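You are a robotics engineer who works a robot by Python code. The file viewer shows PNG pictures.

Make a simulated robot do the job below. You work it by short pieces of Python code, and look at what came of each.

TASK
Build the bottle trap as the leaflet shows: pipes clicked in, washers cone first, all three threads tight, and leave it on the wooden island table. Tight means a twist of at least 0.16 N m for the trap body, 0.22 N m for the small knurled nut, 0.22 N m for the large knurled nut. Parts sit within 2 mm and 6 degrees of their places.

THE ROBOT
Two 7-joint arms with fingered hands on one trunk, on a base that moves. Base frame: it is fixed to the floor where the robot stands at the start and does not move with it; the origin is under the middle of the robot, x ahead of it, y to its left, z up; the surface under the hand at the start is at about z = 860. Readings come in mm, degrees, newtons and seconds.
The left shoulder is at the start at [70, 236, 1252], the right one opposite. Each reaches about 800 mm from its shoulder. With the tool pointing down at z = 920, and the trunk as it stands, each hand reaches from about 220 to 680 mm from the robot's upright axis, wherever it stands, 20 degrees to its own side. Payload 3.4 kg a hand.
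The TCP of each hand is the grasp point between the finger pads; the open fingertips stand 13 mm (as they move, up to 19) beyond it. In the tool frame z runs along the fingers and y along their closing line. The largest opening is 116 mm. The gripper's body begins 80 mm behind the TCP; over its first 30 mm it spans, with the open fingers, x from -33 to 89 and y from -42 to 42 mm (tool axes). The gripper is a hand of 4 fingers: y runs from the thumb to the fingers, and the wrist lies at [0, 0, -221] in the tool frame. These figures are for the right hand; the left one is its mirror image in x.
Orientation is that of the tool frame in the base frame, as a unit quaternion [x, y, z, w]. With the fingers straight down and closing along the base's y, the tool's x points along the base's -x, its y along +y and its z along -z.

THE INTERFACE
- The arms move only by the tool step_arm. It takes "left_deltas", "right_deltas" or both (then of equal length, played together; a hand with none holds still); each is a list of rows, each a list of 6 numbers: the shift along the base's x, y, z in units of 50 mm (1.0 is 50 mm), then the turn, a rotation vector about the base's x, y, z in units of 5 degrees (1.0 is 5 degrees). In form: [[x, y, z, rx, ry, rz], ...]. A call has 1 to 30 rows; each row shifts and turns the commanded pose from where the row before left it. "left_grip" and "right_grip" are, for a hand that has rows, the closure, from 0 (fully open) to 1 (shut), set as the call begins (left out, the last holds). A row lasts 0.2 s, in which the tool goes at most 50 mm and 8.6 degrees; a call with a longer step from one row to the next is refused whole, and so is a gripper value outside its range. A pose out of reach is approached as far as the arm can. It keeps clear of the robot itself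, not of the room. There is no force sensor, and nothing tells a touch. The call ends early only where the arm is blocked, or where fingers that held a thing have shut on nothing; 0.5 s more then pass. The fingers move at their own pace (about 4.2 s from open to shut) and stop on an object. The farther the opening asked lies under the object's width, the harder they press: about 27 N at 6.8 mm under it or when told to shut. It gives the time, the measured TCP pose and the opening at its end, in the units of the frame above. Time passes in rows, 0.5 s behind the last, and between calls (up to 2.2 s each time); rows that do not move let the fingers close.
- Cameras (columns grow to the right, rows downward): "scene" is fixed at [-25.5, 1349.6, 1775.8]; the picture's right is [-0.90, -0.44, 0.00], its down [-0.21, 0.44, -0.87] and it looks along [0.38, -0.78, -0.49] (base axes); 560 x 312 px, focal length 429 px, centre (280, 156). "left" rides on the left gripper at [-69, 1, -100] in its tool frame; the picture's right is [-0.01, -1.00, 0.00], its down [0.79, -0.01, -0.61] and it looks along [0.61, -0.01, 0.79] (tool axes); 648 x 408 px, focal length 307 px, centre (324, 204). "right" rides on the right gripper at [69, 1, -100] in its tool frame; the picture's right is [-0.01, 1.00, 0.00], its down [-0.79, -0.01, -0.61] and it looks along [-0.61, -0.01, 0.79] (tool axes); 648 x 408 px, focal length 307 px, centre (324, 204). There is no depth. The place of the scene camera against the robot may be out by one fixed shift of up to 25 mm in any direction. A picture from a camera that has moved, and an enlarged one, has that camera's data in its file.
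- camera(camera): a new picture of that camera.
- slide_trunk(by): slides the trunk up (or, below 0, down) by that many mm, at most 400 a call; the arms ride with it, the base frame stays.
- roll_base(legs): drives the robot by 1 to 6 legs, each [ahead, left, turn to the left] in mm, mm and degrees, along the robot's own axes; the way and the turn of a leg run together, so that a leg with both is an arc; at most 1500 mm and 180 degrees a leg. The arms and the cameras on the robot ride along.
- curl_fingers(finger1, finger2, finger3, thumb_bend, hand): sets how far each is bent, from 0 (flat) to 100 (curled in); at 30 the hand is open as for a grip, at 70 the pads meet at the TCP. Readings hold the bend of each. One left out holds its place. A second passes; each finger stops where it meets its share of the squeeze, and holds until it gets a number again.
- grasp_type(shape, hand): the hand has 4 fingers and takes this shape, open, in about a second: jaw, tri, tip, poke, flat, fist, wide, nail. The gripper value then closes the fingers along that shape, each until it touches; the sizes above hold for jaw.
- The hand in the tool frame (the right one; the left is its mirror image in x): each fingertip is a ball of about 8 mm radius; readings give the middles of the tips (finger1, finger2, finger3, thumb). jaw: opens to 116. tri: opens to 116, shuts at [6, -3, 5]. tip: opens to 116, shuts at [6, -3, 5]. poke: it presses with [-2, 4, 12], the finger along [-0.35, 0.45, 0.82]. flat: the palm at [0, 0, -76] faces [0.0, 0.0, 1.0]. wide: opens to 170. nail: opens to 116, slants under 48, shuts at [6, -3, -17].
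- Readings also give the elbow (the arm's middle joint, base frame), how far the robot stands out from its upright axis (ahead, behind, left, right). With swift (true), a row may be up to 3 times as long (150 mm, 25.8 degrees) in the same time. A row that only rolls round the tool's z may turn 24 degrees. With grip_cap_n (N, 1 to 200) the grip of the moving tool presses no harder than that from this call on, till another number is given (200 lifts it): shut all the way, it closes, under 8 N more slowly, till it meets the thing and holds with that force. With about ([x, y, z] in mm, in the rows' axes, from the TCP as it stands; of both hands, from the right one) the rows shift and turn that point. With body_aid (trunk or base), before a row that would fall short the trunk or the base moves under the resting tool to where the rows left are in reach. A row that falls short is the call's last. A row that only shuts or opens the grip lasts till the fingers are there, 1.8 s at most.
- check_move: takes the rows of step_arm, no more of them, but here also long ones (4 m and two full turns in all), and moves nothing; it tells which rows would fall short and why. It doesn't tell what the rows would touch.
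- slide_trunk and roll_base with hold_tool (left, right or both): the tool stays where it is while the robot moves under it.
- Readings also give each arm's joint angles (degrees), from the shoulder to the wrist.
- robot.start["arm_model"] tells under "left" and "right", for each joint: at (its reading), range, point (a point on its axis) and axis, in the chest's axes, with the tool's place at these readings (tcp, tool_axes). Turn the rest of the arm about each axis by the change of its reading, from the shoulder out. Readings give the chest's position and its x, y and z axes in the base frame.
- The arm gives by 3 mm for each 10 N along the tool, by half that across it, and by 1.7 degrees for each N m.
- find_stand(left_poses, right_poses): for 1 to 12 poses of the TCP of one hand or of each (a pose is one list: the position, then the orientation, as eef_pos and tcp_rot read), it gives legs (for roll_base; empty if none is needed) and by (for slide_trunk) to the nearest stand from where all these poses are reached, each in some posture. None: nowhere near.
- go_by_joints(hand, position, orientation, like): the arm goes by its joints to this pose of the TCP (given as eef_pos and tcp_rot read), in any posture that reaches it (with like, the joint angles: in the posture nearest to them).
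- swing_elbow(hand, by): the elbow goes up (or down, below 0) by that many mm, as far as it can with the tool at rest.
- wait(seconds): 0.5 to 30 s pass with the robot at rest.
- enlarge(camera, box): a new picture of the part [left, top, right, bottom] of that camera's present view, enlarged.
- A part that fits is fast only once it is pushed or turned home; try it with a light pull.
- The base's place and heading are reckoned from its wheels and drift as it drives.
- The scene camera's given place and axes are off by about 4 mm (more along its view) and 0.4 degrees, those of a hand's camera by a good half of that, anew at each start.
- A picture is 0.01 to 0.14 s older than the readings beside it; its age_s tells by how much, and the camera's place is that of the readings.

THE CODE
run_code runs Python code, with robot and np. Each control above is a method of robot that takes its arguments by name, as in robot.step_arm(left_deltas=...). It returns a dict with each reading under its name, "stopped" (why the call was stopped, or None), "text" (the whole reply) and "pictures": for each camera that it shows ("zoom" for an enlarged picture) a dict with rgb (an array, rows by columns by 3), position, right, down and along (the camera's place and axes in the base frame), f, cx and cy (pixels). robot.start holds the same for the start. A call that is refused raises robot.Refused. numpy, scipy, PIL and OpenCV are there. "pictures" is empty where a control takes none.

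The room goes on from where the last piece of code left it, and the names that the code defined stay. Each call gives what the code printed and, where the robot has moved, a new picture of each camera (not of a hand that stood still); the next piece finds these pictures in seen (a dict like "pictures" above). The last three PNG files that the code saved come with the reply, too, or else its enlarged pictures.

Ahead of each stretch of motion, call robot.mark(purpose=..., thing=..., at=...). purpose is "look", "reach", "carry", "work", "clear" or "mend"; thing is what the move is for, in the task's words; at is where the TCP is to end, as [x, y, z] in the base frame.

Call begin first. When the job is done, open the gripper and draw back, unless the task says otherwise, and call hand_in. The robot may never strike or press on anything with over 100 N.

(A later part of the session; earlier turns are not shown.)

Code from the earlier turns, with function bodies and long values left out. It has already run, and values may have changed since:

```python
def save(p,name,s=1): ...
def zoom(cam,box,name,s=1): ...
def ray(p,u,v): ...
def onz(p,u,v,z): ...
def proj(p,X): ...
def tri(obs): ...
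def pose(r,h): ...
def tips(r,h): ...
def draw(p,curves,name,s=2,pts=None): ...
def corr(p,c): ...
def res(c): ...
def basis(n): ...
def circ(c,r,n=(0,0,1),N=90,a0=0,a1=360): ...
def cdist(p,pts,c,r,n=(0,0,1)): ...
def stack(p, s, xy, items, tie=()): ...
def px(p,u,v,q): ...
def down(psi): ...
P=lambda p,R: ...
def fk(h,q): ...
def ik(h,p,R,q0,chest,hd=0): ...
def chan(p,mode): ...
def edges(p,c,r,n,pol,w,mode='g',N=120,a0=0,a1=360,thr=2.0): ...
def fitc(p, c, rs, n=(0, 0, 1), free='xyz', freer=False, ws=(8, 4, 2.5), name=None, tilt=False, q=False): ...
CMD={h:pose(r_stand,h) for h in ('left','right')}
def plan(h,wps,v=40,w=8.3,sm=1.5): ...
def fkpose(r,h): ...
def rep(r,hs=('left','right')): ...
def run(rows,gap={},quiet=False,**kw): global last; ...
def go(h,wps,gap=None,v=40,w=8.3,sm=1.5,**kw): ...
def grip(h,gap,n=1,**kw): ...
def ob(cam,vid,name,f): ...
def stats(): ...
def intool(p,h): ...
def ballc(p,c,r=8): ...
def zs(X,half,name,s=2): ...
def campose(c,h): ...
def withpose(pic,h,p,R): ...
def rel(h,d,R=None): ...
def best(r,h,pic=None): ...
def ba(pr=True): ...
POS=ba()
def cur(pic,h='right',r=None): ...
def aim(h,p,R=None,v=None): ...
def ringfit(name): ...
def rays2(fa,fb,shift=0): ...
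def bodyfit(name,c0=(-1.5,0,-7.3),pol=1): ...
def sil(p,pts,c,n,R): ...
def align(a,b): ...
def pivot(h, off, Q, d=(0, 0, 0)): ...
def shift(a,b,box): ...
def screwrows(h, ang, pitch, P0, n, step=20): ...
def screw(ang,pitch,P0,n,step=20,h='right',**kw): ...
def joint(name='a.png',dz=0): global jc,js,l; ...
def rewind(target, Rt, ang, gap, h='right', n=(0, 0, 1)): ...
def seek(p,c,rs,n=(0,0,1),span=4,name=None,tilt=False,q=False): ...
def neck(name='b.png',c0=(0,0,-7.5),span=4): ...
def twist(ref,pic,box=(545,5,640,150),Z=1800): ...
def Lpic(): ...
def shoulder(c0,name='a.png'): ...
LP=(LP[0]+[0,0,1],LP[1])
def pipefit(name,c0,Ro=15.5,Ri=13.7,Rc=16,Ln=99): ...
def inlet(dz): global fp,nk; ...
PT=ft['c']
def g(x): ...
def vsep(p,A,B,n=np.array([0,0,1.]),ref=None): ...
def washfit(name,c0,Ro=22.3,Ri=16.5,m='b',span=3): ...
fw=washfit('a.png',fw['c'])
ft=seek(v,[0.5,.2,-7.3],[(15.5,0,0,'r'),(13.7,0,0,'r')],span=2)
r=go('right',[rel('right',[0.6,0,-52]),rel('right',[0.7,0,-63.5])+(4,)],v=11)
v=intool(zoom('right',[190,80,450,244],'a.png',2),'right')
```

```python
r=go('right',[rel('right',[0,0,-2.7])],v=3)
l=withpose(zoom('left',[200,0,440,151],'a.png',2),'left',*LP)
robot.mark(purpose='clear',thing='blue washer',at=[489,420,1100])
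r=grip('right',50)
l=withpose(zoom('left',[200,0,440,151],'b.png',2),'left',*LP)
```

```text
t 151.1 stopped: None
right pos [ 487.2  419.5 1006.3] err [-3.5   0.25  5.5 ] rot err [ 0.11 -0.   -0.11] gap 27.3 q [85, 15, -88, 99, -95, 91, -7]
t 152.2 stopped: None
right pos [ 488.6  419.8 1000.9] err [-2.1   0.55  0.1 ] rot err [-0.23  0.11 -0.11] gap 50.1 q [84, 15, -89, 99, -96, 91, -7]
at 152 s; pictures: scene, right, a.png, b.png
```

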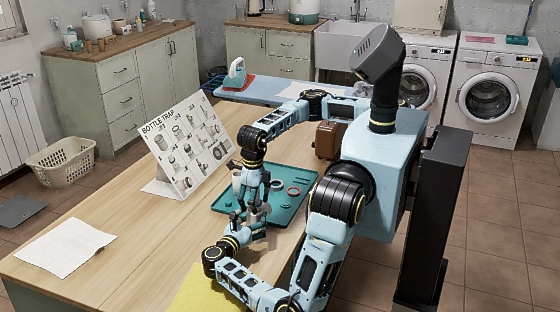

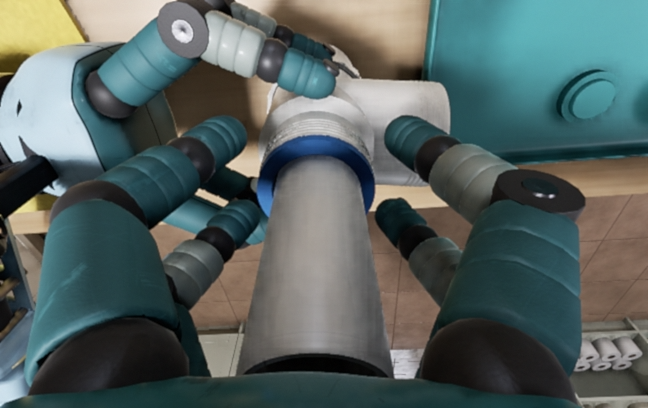

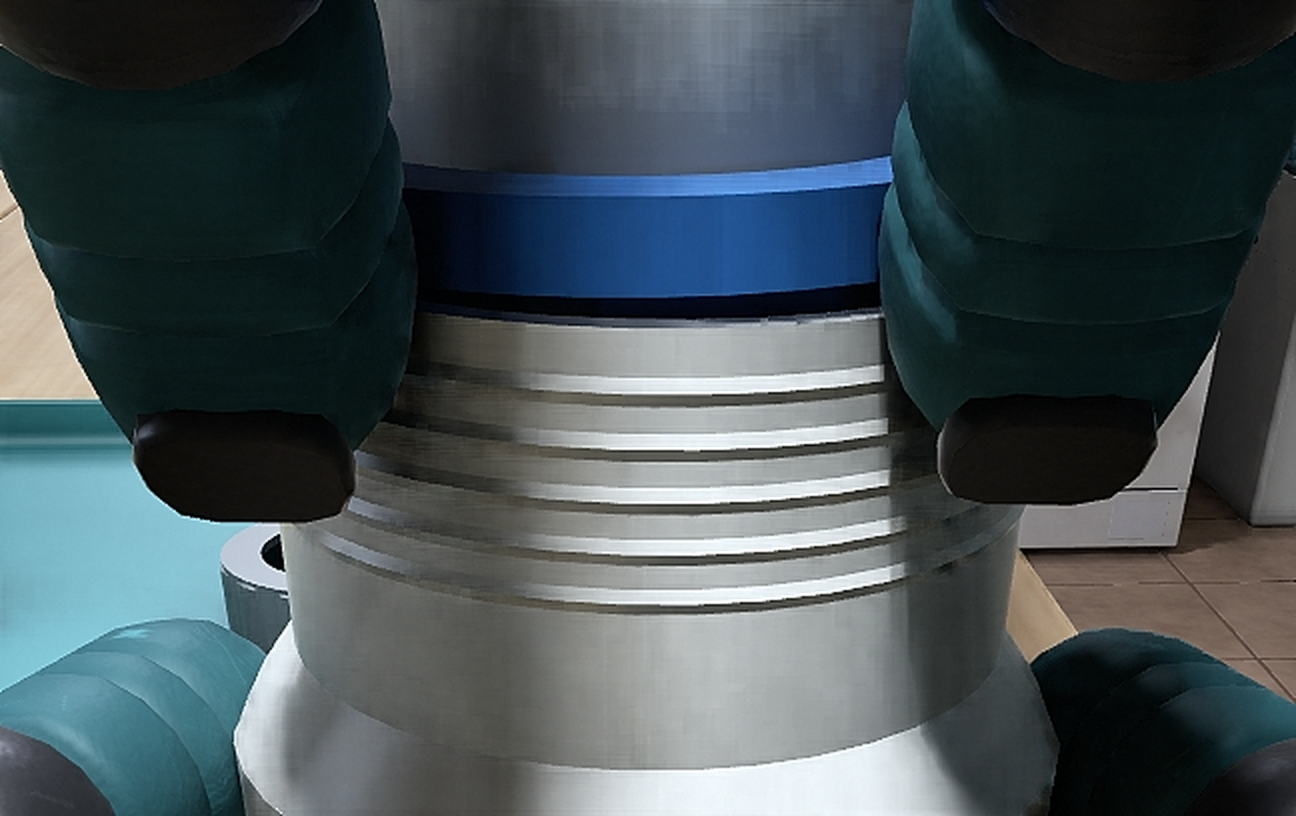

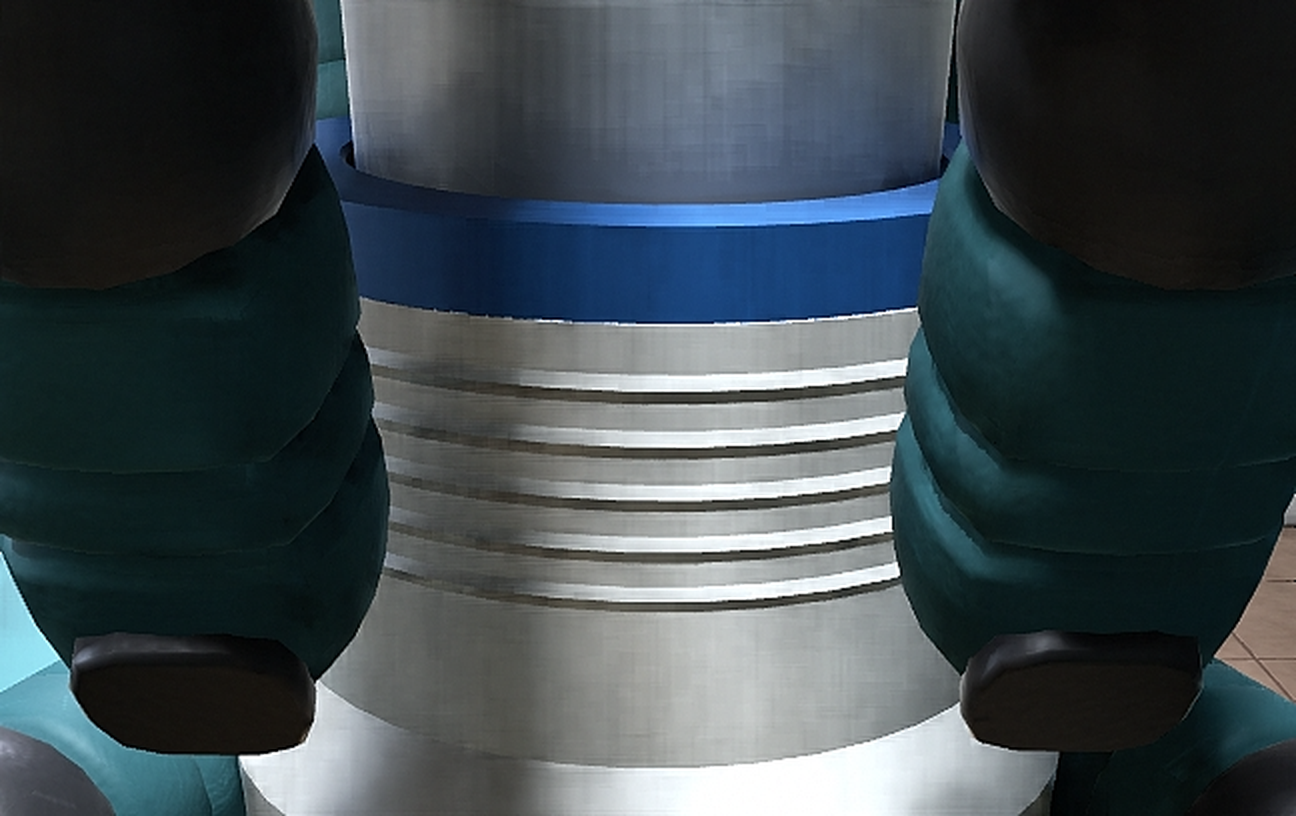

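```python
robot.mark(purpose='reach',thing='small knurled nut',at=[681,136,881])
r=go('right',[rel('right',[0,0.5,104])+(30,),([540,360,1112],None),([670,160,1020],down(184)),([683,136.5,970],down(184)),([683,136.5,912],None,20)],v=44)
v=cur(zoom('right',[190,40,450,204],'b.png',2));bp=best(r,'right',v);print(bp[0])
fs=seek(v,POS['sn'],[(26.1,0,1,'r'),(16.5,0,-1,'r')],name='b.png')
l=withpose(zoom('left',[200,0,440,151],'a.png',2),'left',*LP);lseat=l
```

```text
t 156.6 stopped: None
right pos [681.2 133.5 911.1] err [-1.8 -3.  -0.9] rot err [-0.12  0.11 -0.22] gap 50.1 q [76, 31, -86, 54, -98, 80, -72]
[680.44 133.3  911.36]
c [681.75 137.14 883.69] r [26.1 16.5]  pts [92, 119] med 0.49
at 157 s; pictures: scene, right, left, b.png, a.png
```

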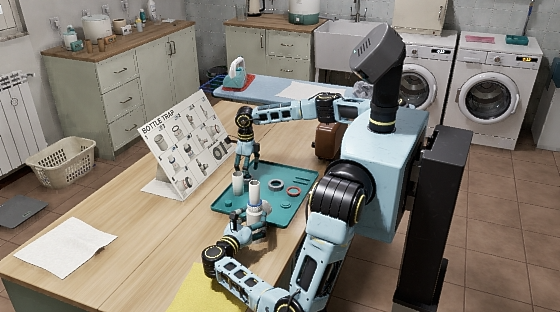

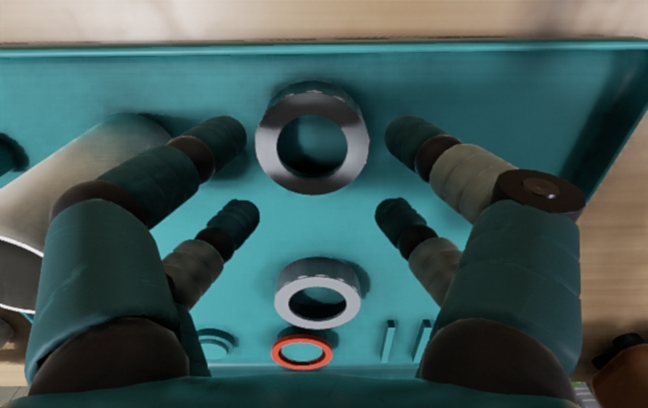

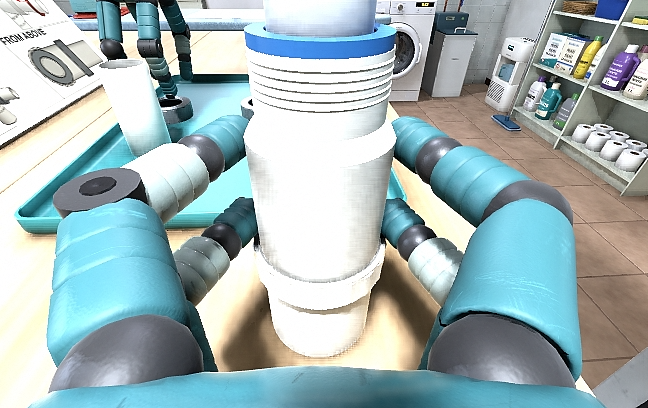

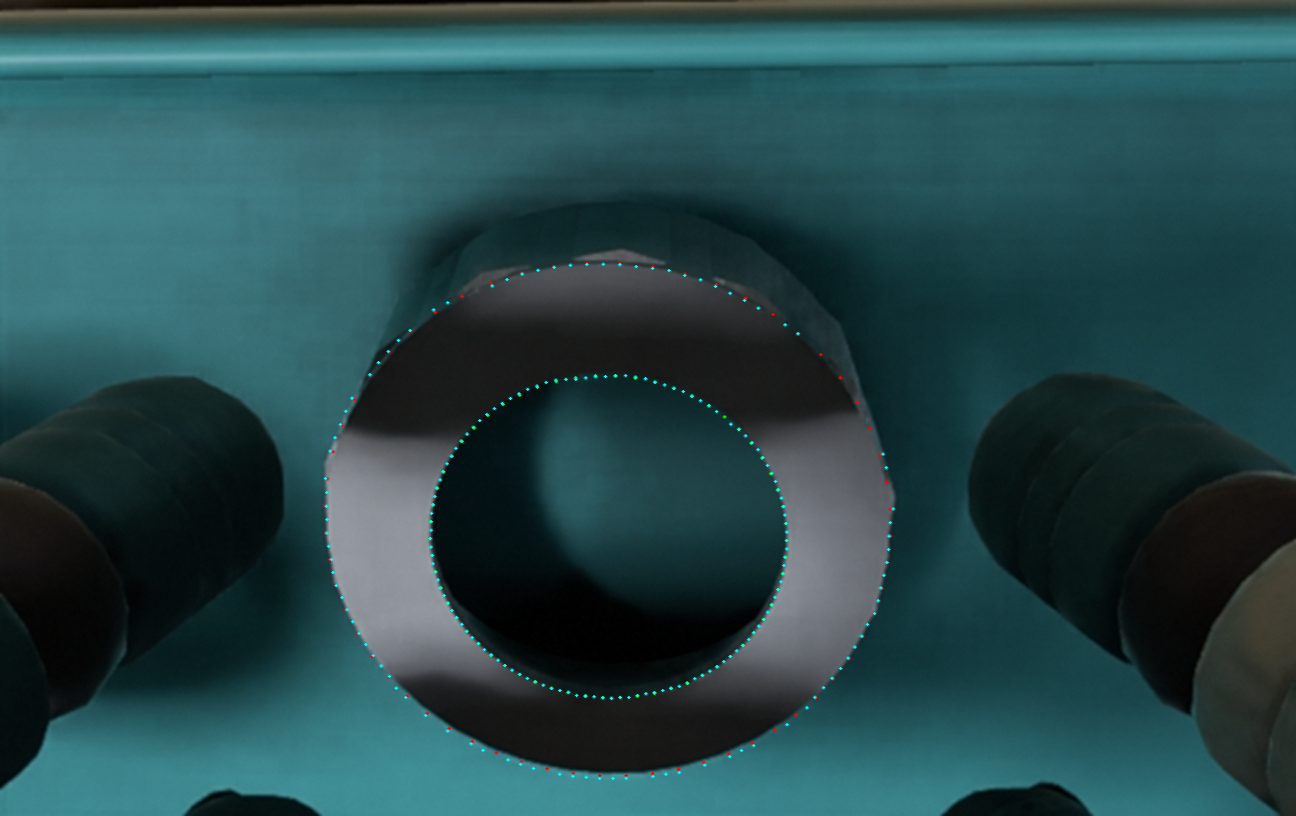

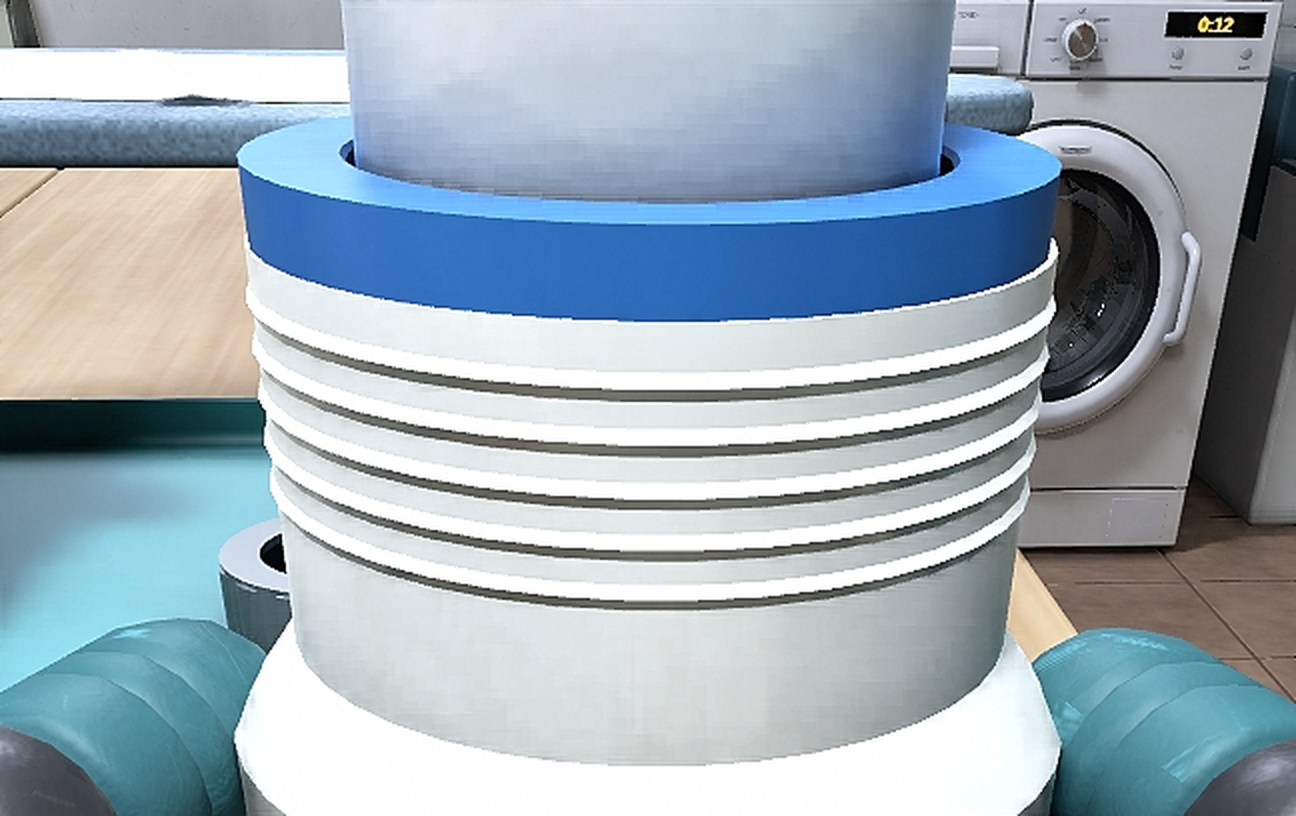

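```python
r=go('right',[aim('right',[681.4,136.6,880.3])],v=12)
def nutfit(name,c0,Ro=26.1,Ri=16.55,span=3):
    v=intool(zoom('right',[180,80,460,256],name,2),'right')
    return seek(v,c0,[(Ro,0,0,'r'),(Ri,0,0,'r')],name=name,tilt=True,span=span)
fs=nutfit('a.png',[0,0,-3],span=4)
assert np.linalg.norm(fs['c'][:2])<2 and -5.5<fs['c'][2]<0
r=grip('right',0,grip_cap_n=12);print(r['right_fingertips']);fs=nutfit('a.png',fs['c'])
robot.mark(purpose='carry',thing='small knurled nut',at=[489,420,1016])
r=go('right',[rel('right',[0,-2,90])+(35,),([610,230,1085],down(250)),([495,410,1115],down(328)),([490.7,420,1110],down(335)),([490.7,420,1096],None,10)],v=42)
fs=nutfit('b.png',fs['c']);v=fs['p'];bp=best(r,'right');c0=bp[1].inv().apply(PT-bp[0]);print(c0)
s=zs([489,420,1080],14,'c.png')
```

```text
t 158.2 stopped: None
right pos [681.2 138.3 880.6] err [-2.38 -0.97 -0.28] rot err [-0.12  0.11 -0.22] gap 50.1 q [73, 29, -87, 50, -98, 77, -73]
c [ 0.91  1.71 -2.69] r [26.1  16.55] ('n', [0.008, -0.001, 1.0]) pts [111, 115] med 0.25
t 159.5 stopped: None
right pos [681.4 138.8 880.8] err [-2.18 -0.47 -0.08] rot err [-0.12  0.11 -0.22] gap 34.5 q [73, 29, -87, 50, -98, 77, -73]
[[18.4, 24.5, 5.1], [-19.0, 24.3, 4.1], [-19.3, -24.9, 3.8], [18.9, -24.1, 4.2]]
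c [ 0.26  0.02 -3.13] r [26.1  16.55] ('n', [0.002, -0.008, 1.0]) pts [90, 115] med 0.27
t 165.8 stopped: None
right pos [ 490.1  421.3 1095.8] err [-0.6  1.3 -0.2] rot err [ 0.07  0.34 -0.07] gap 34.9 q [91, 14, -80, 98, -87, 100, -162]
c [-0.02 -0.1  -2.88] r [26.1  16.55] ('n', [-0.005, -0.001, 1.0]) pts [95, 112] med 0.48
[ 0.68 -1.85 20.34]
at 166 s; pictures: scene, right, left, a.png, b.png, c.png
```

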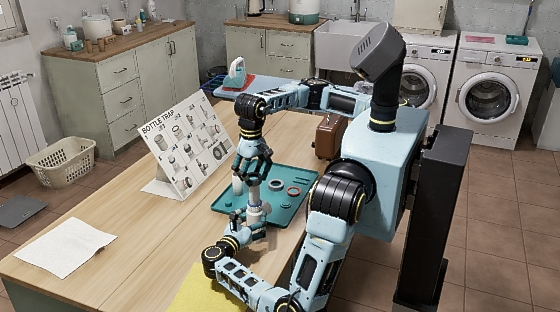

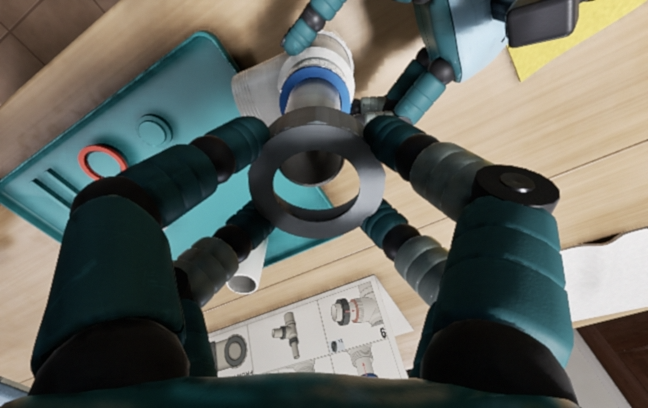

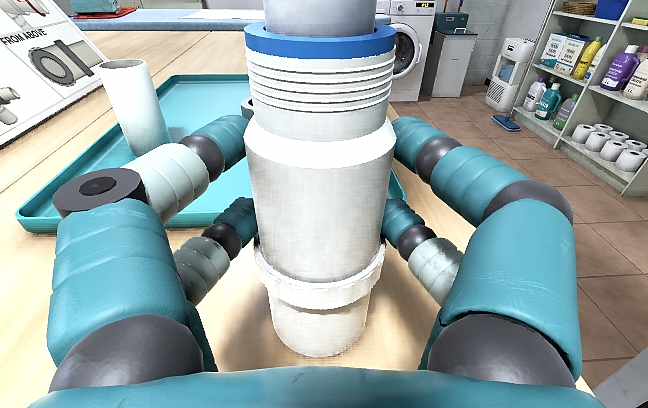

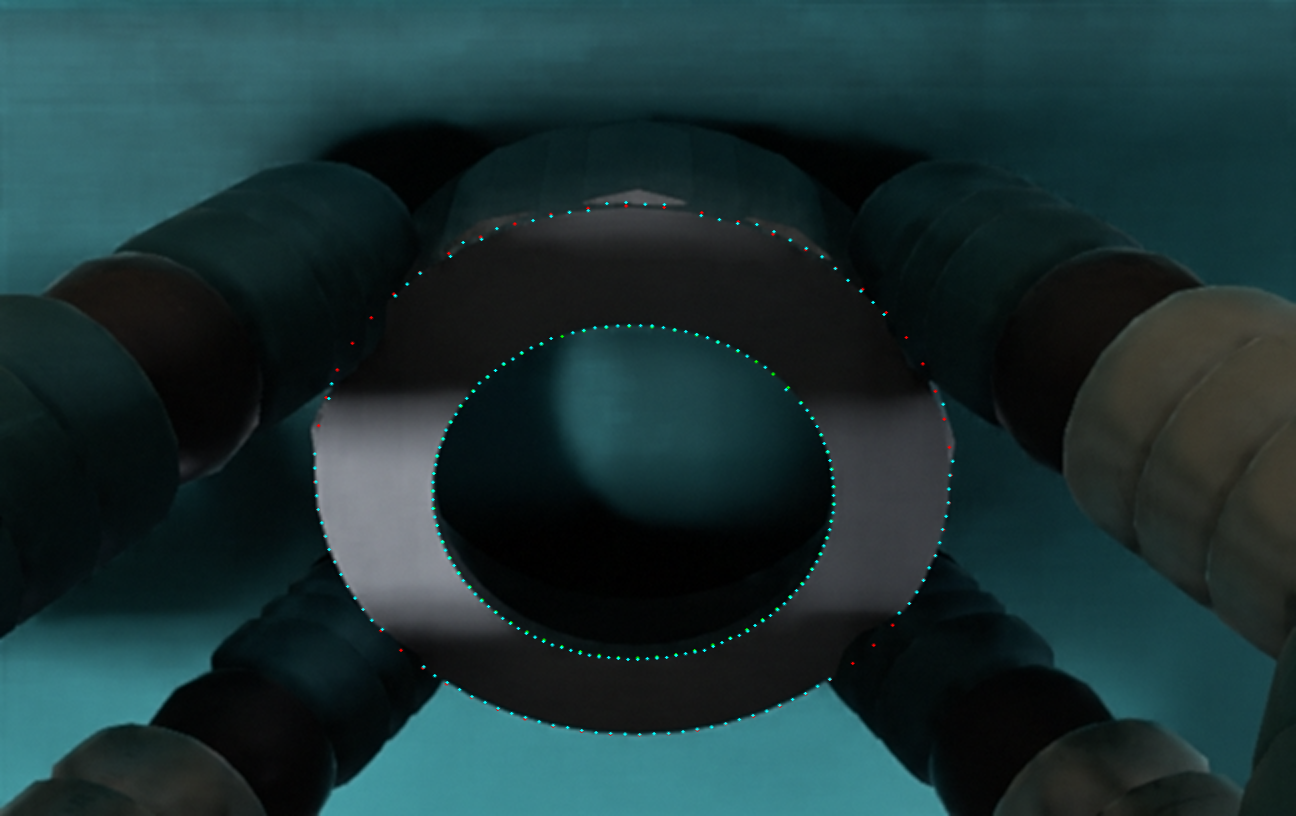

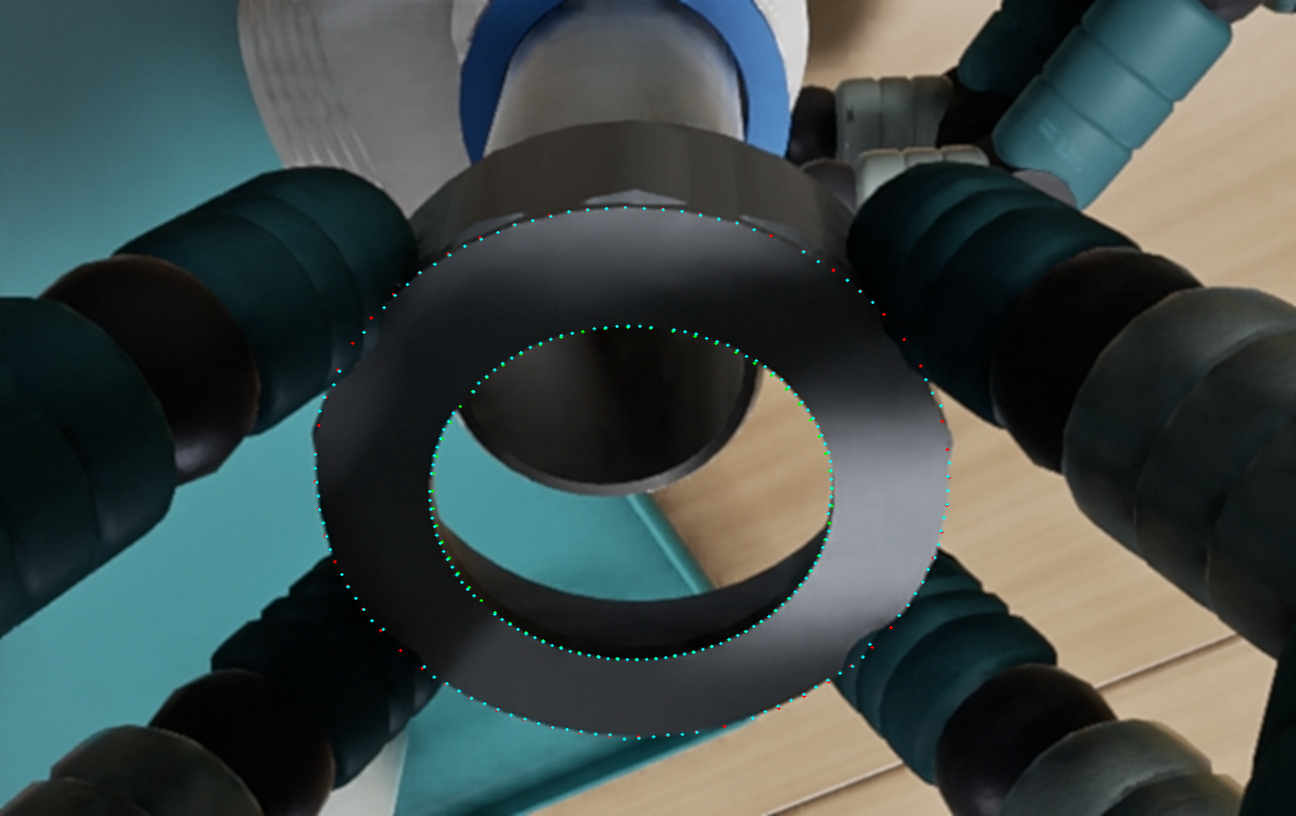

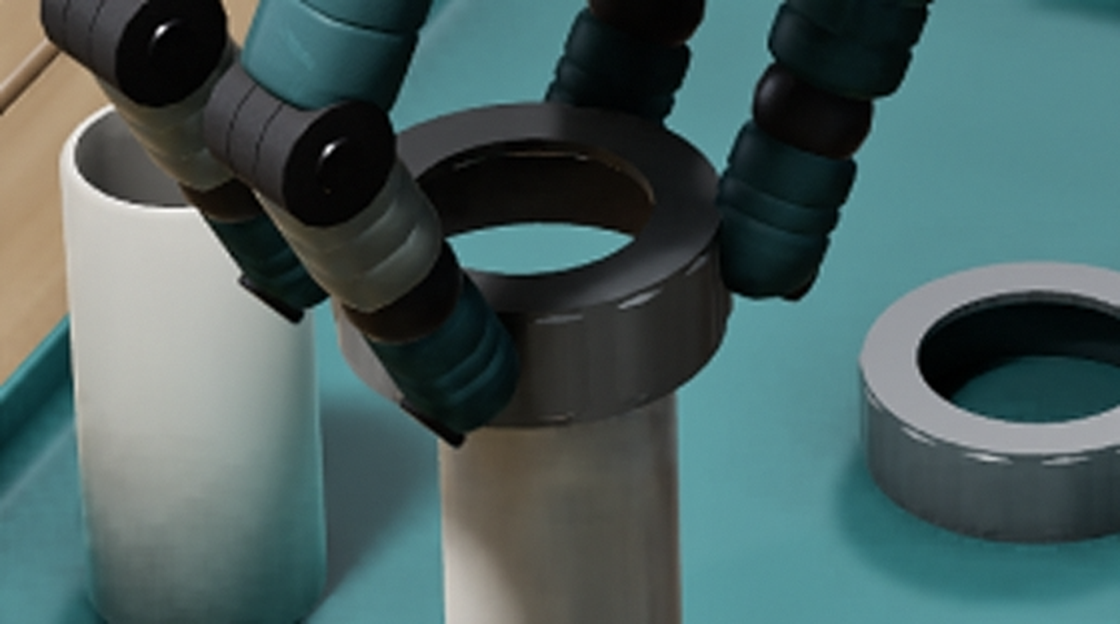

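```python
ft=seek(v,[1.5,-2,20.3],[(15.5,0,0,'r',110,250),(13.7,0,0,'r',110,250)],span=3);ft=fitc(v,onz(v,*proj(v,ft['c']),20.4),[(15.5,0,0,'r',110,250),(13.7,0,0,'r',110,250)],free='xy',ws=(3,2))
d=CMD['right'][1].apply([*(ft['c']-fs['c'])[:2],0]);print(d,d@[-.9,-.436,0])
d=d+(2.9-d@[-.9,-.436,0])*.7*np.array([-.9,-.436,0]);print(d);assert np.linalg.norm(d)<4.2
r=go('right',[rel('right',d+[0,0,-8]),rel('right',d+[0,0,-18.5])],v=7)
fs=nutfit('b.png',fs['c']);v=fs['p']
ft=seek(v,[0,0,2],[(15.5,0,0,'r',80,280),(13.7,0,0,'r',30,330)],name='b.png',span=2);print(ft['c']-fs['c'])
s=zs([489,420,1070],14,'c.png')
```

```text
c [-3.4  -3.84 26.31] r [15.5 13.7]  pts [120, 96] med 0.46
c [ 0.53 -3.68 20.4 ] r [15.5 13.7]  pts [82, 114] med 0.32
[-2.01 -3.02  0.  ] 3.129284560652325
[-1.87 -2.95  0.  ]
t 167.5 stopped: None
right pos [ 487.   416.6 1078.8] err [-1.83 -0.45  1.3 ] rot err [ 0.07  0.34 -0.07] gap 34.9 q [90, 15, -81, 100, -89, 98, -161]
c [ 0.02 -0.03 -2.94] r [26.1  16.55] ('n', [0.0, -0.006, 1.0]) pts [98, 114] med 0.31
c [ 2.37  1.2  -1.8 ] r [15.5 13.7]  pts [51, 68] med 0.61
[2.34 1.23 1.14]
at 167 s; pictures: scene, right, b.png, c.png
```

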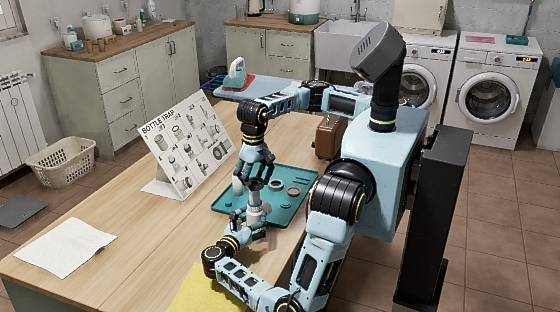

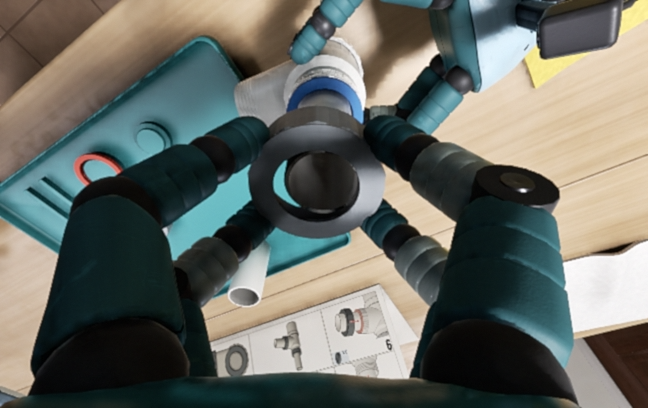

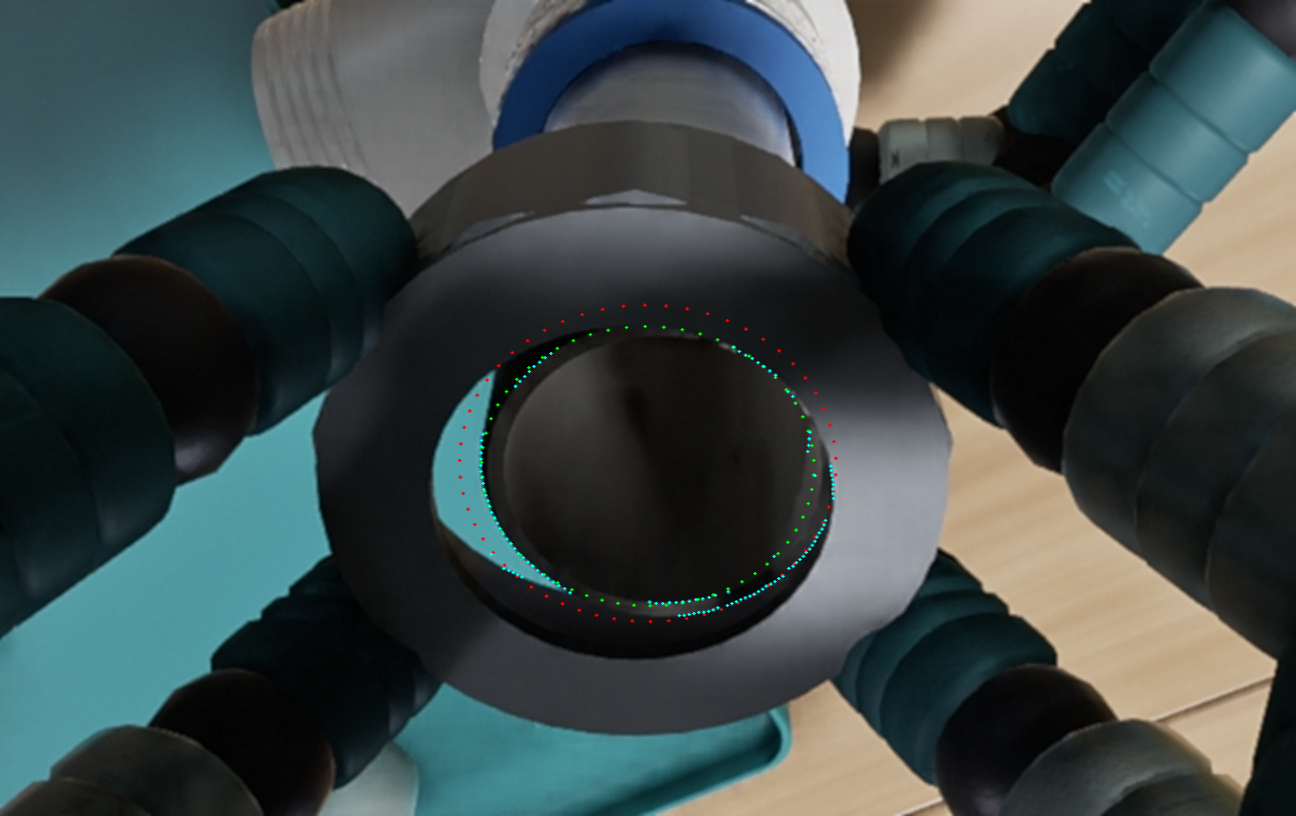

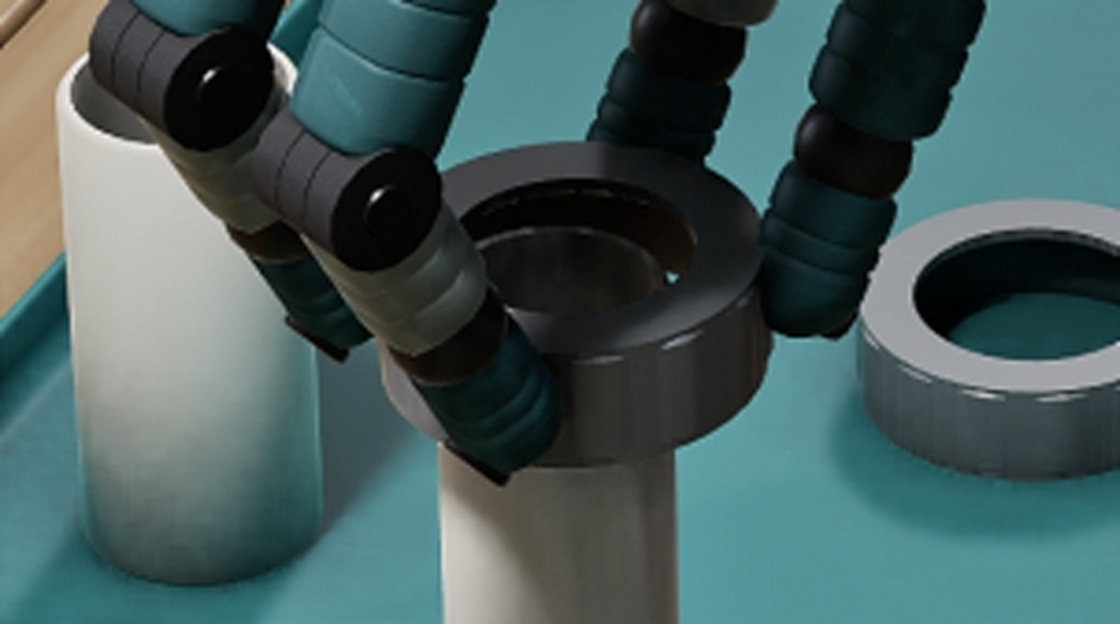

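```python
def bright(p,name,gam=.55,curves=()):
    q=dict(p);q['rgb']=(255*(p['rgb']/255.)**gam).astype(np.uint8);draw(q,list(curves),name,2);return q
fs=nutfit('b.png',fs['c']);v=bright(fs['p'],'a.png')
ft=seek(v,[-.5,2.4,3],[(15.6,0,0,'r',130,280),(13.7,0,0,'r',70,340)],name='b.png',span=2.5);print(ft['c']-fs['c'])
s=zs([489,420,1070],14,'c.png')
```

```text
c [ 0.03 -0.02 -2.93] r [26.1  16.55] ('n', [-0.001, -0.007, 1.0]) pts [96, 116] med 0.45
c [-0.58  2.47  2.68] r [15.6 13.7]  pts [112, 110] med 0.71
[-0.61  2.48  5.61]
at 167 s; pictures: a.png, b.png, c.png
```

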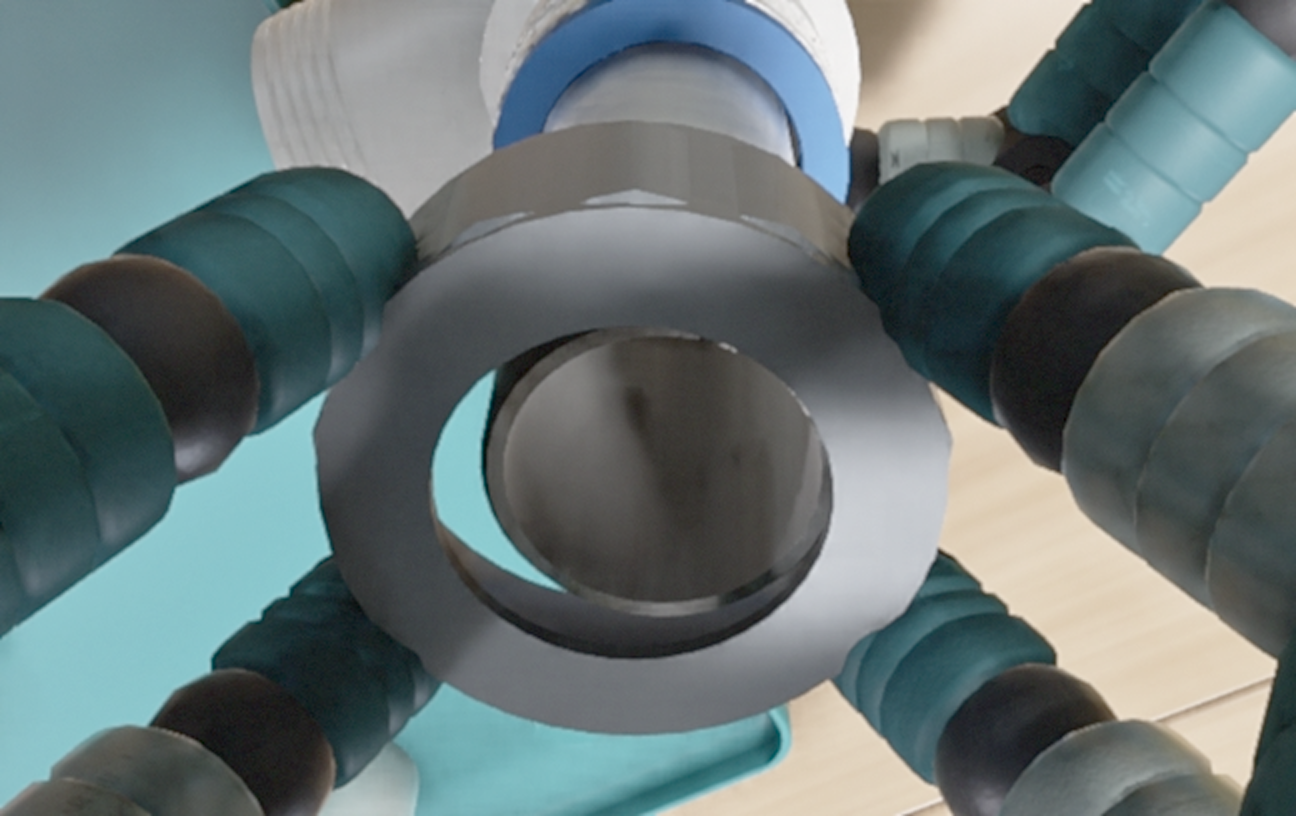

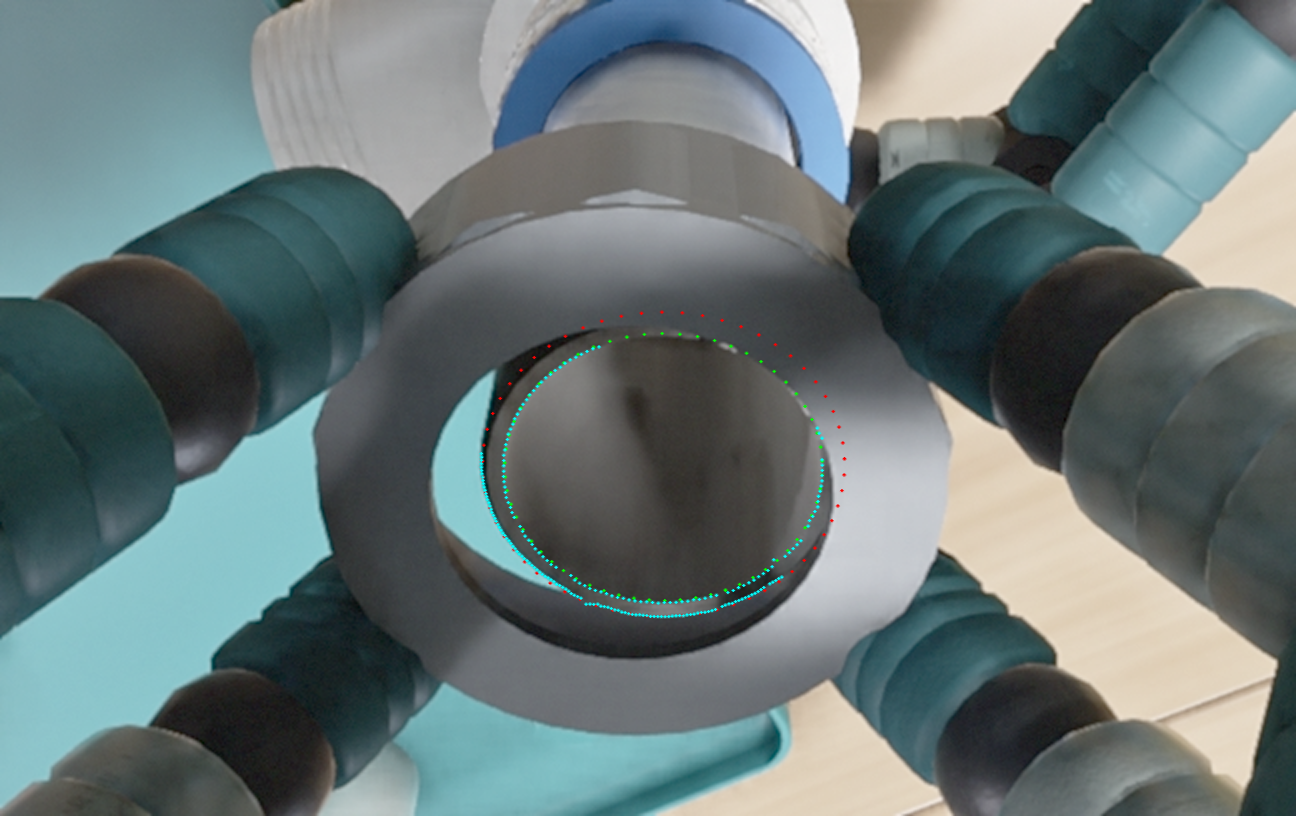

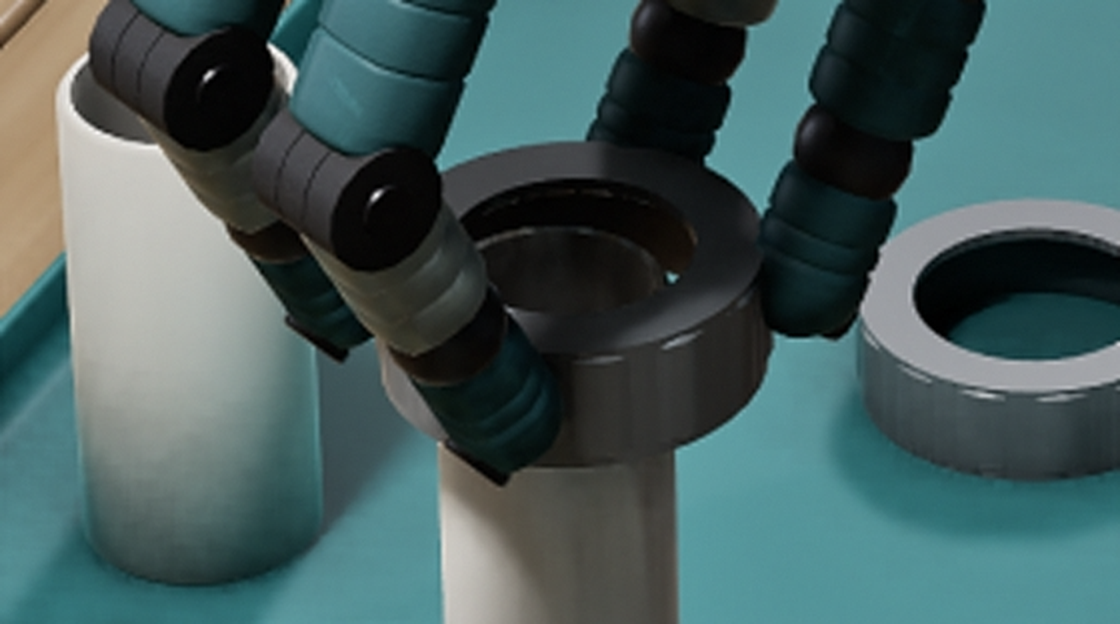

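```python
def pipeoff(c0,span=2.5):
    global fs,ft
    fs=nutfit('b.png',fs['c'],span=1.5);v=bright(fs['p'],'b.png')
    ft=seek(v,c0,[(15.6,0,0,'r',100,260),(13.7,0,0,'r',30,330)],name='b.png',span=span);d=ft['c']-fs['c'];print('pipe-nut',d);return d
r=go('right',[rel('right',CMD['right'][1].apply([-.9,2.4,1.2]))],v=3);d=pipeoff([0,0,1.5])
if np.linalg.norm(d[:2])<.9:
    r=go('right',[rel('right',CMD['right'][1].apply([d[0]*.3,d[1]*.6,10]))],v=3);d=pipeoff([0,0,-8.5])
```

```text
t 168.5 stopped: None
right pos [ 489.1  418.9 1076.4] err [-1.56  0.06  0.1 ] rot err [ 0.07  0.34 -0.07] gap 34.7 q [89, 15, -82, 99, -89, 98, -162]
c [-0.03 -0.31 -2.82] r [26.1  16.55] ('n', [-0.004, 0.0, 1.0]) pts [93, 100] med 0.28
c [ 0.08 -0.86  2.14] r [15.6 13.7]  pts [109, 112] med 0.49
pipe-nut [ 0.11 -0.56  4.96]
t 170.2 stopped: None
right pos [ 488.8  419.3 1066.3] err [-1.69  0.74  0.  ] rot err [ 0.07  0.34 -0.07] gap 34.8 q [88, 15, -82, 100, -90, 97, -162]
c [-0.17 -0.3  -2.58] r [26.1  16.55] ('n', [-0.005, -0.003, 1.0]) pts [93, 53] med 0.3
c [ 0.02  0.07 -8.03] r [15.6 13.7]  pts [120, 117] med 0.27
pipe-nut [ 0.18  0.37 -5.44]
at 170 s; pictures: scene, right, b.png
```

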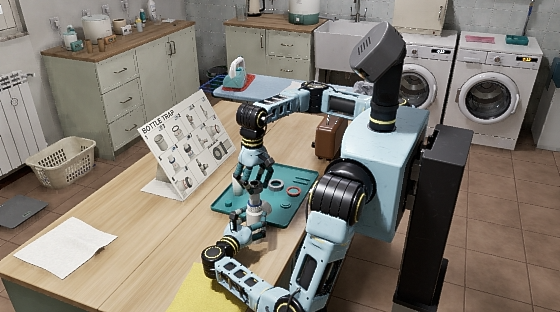

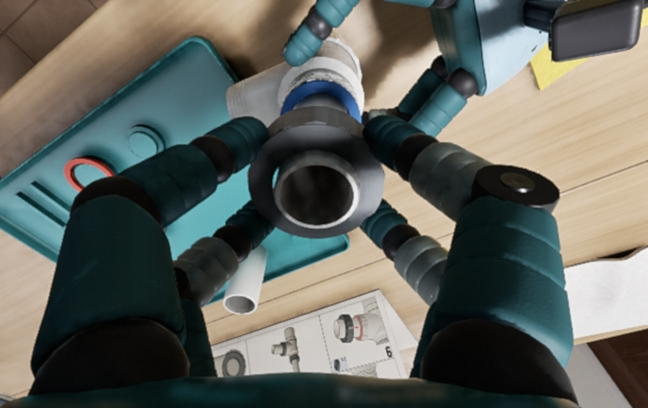

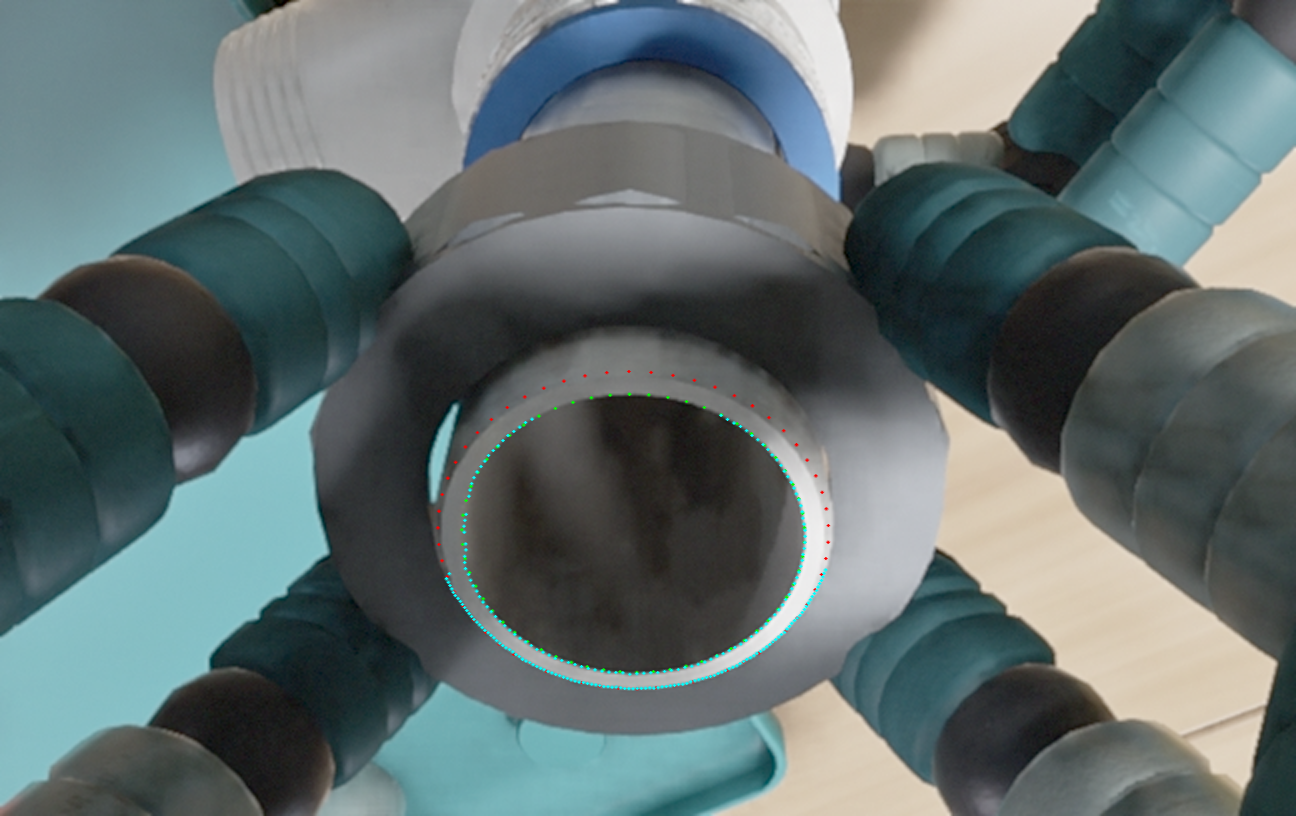

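```python
lref=Lpic()
r=go('right',[rel('right',[0.3,0.6,-42]),rel('right',[0.3,0.6,-52.5])+(3.5,)],v=11)
l=withpose(zoom('left',[170,0,470,189],'a.png',2),'left',*LP)
def nutz(z0,name='a.png'):
    global l
    l=withpose(zoom('left',[170,0,470,189],name,2),'left',*LP)
    f=fitc(l,[489,420.5,z0],[(26.2,0,0,'r',75,105)],free='z',ws=(20,8,3),q=True,name=name)
    g=fitc(l,[489,420.5,975],[(26.6,0,0,'b',75,105)],free='z',ws=(8,4,3),q=True)
    print('nut bottom %.2f shoulder %.2f diff %.2f'%(f['c'][2],g['c'][2],f['c'][2]-g['c'][2]));return f['c'][2]
nz=nutz(1000)
```

```text
t 172.6 stopped: None
right pos [ 489.3  418.6 1013.8] err [-1.49 -0.56  0.  ] rot err [ 0.07  0.34 -0.07] gap 34.9 q [84, 15, -87, 99, -95, 92, -162]
nut bottom 997.67 shoulder 973.88 diff 23.79
at 173 s; pictures: scene, right, left, a.png
```

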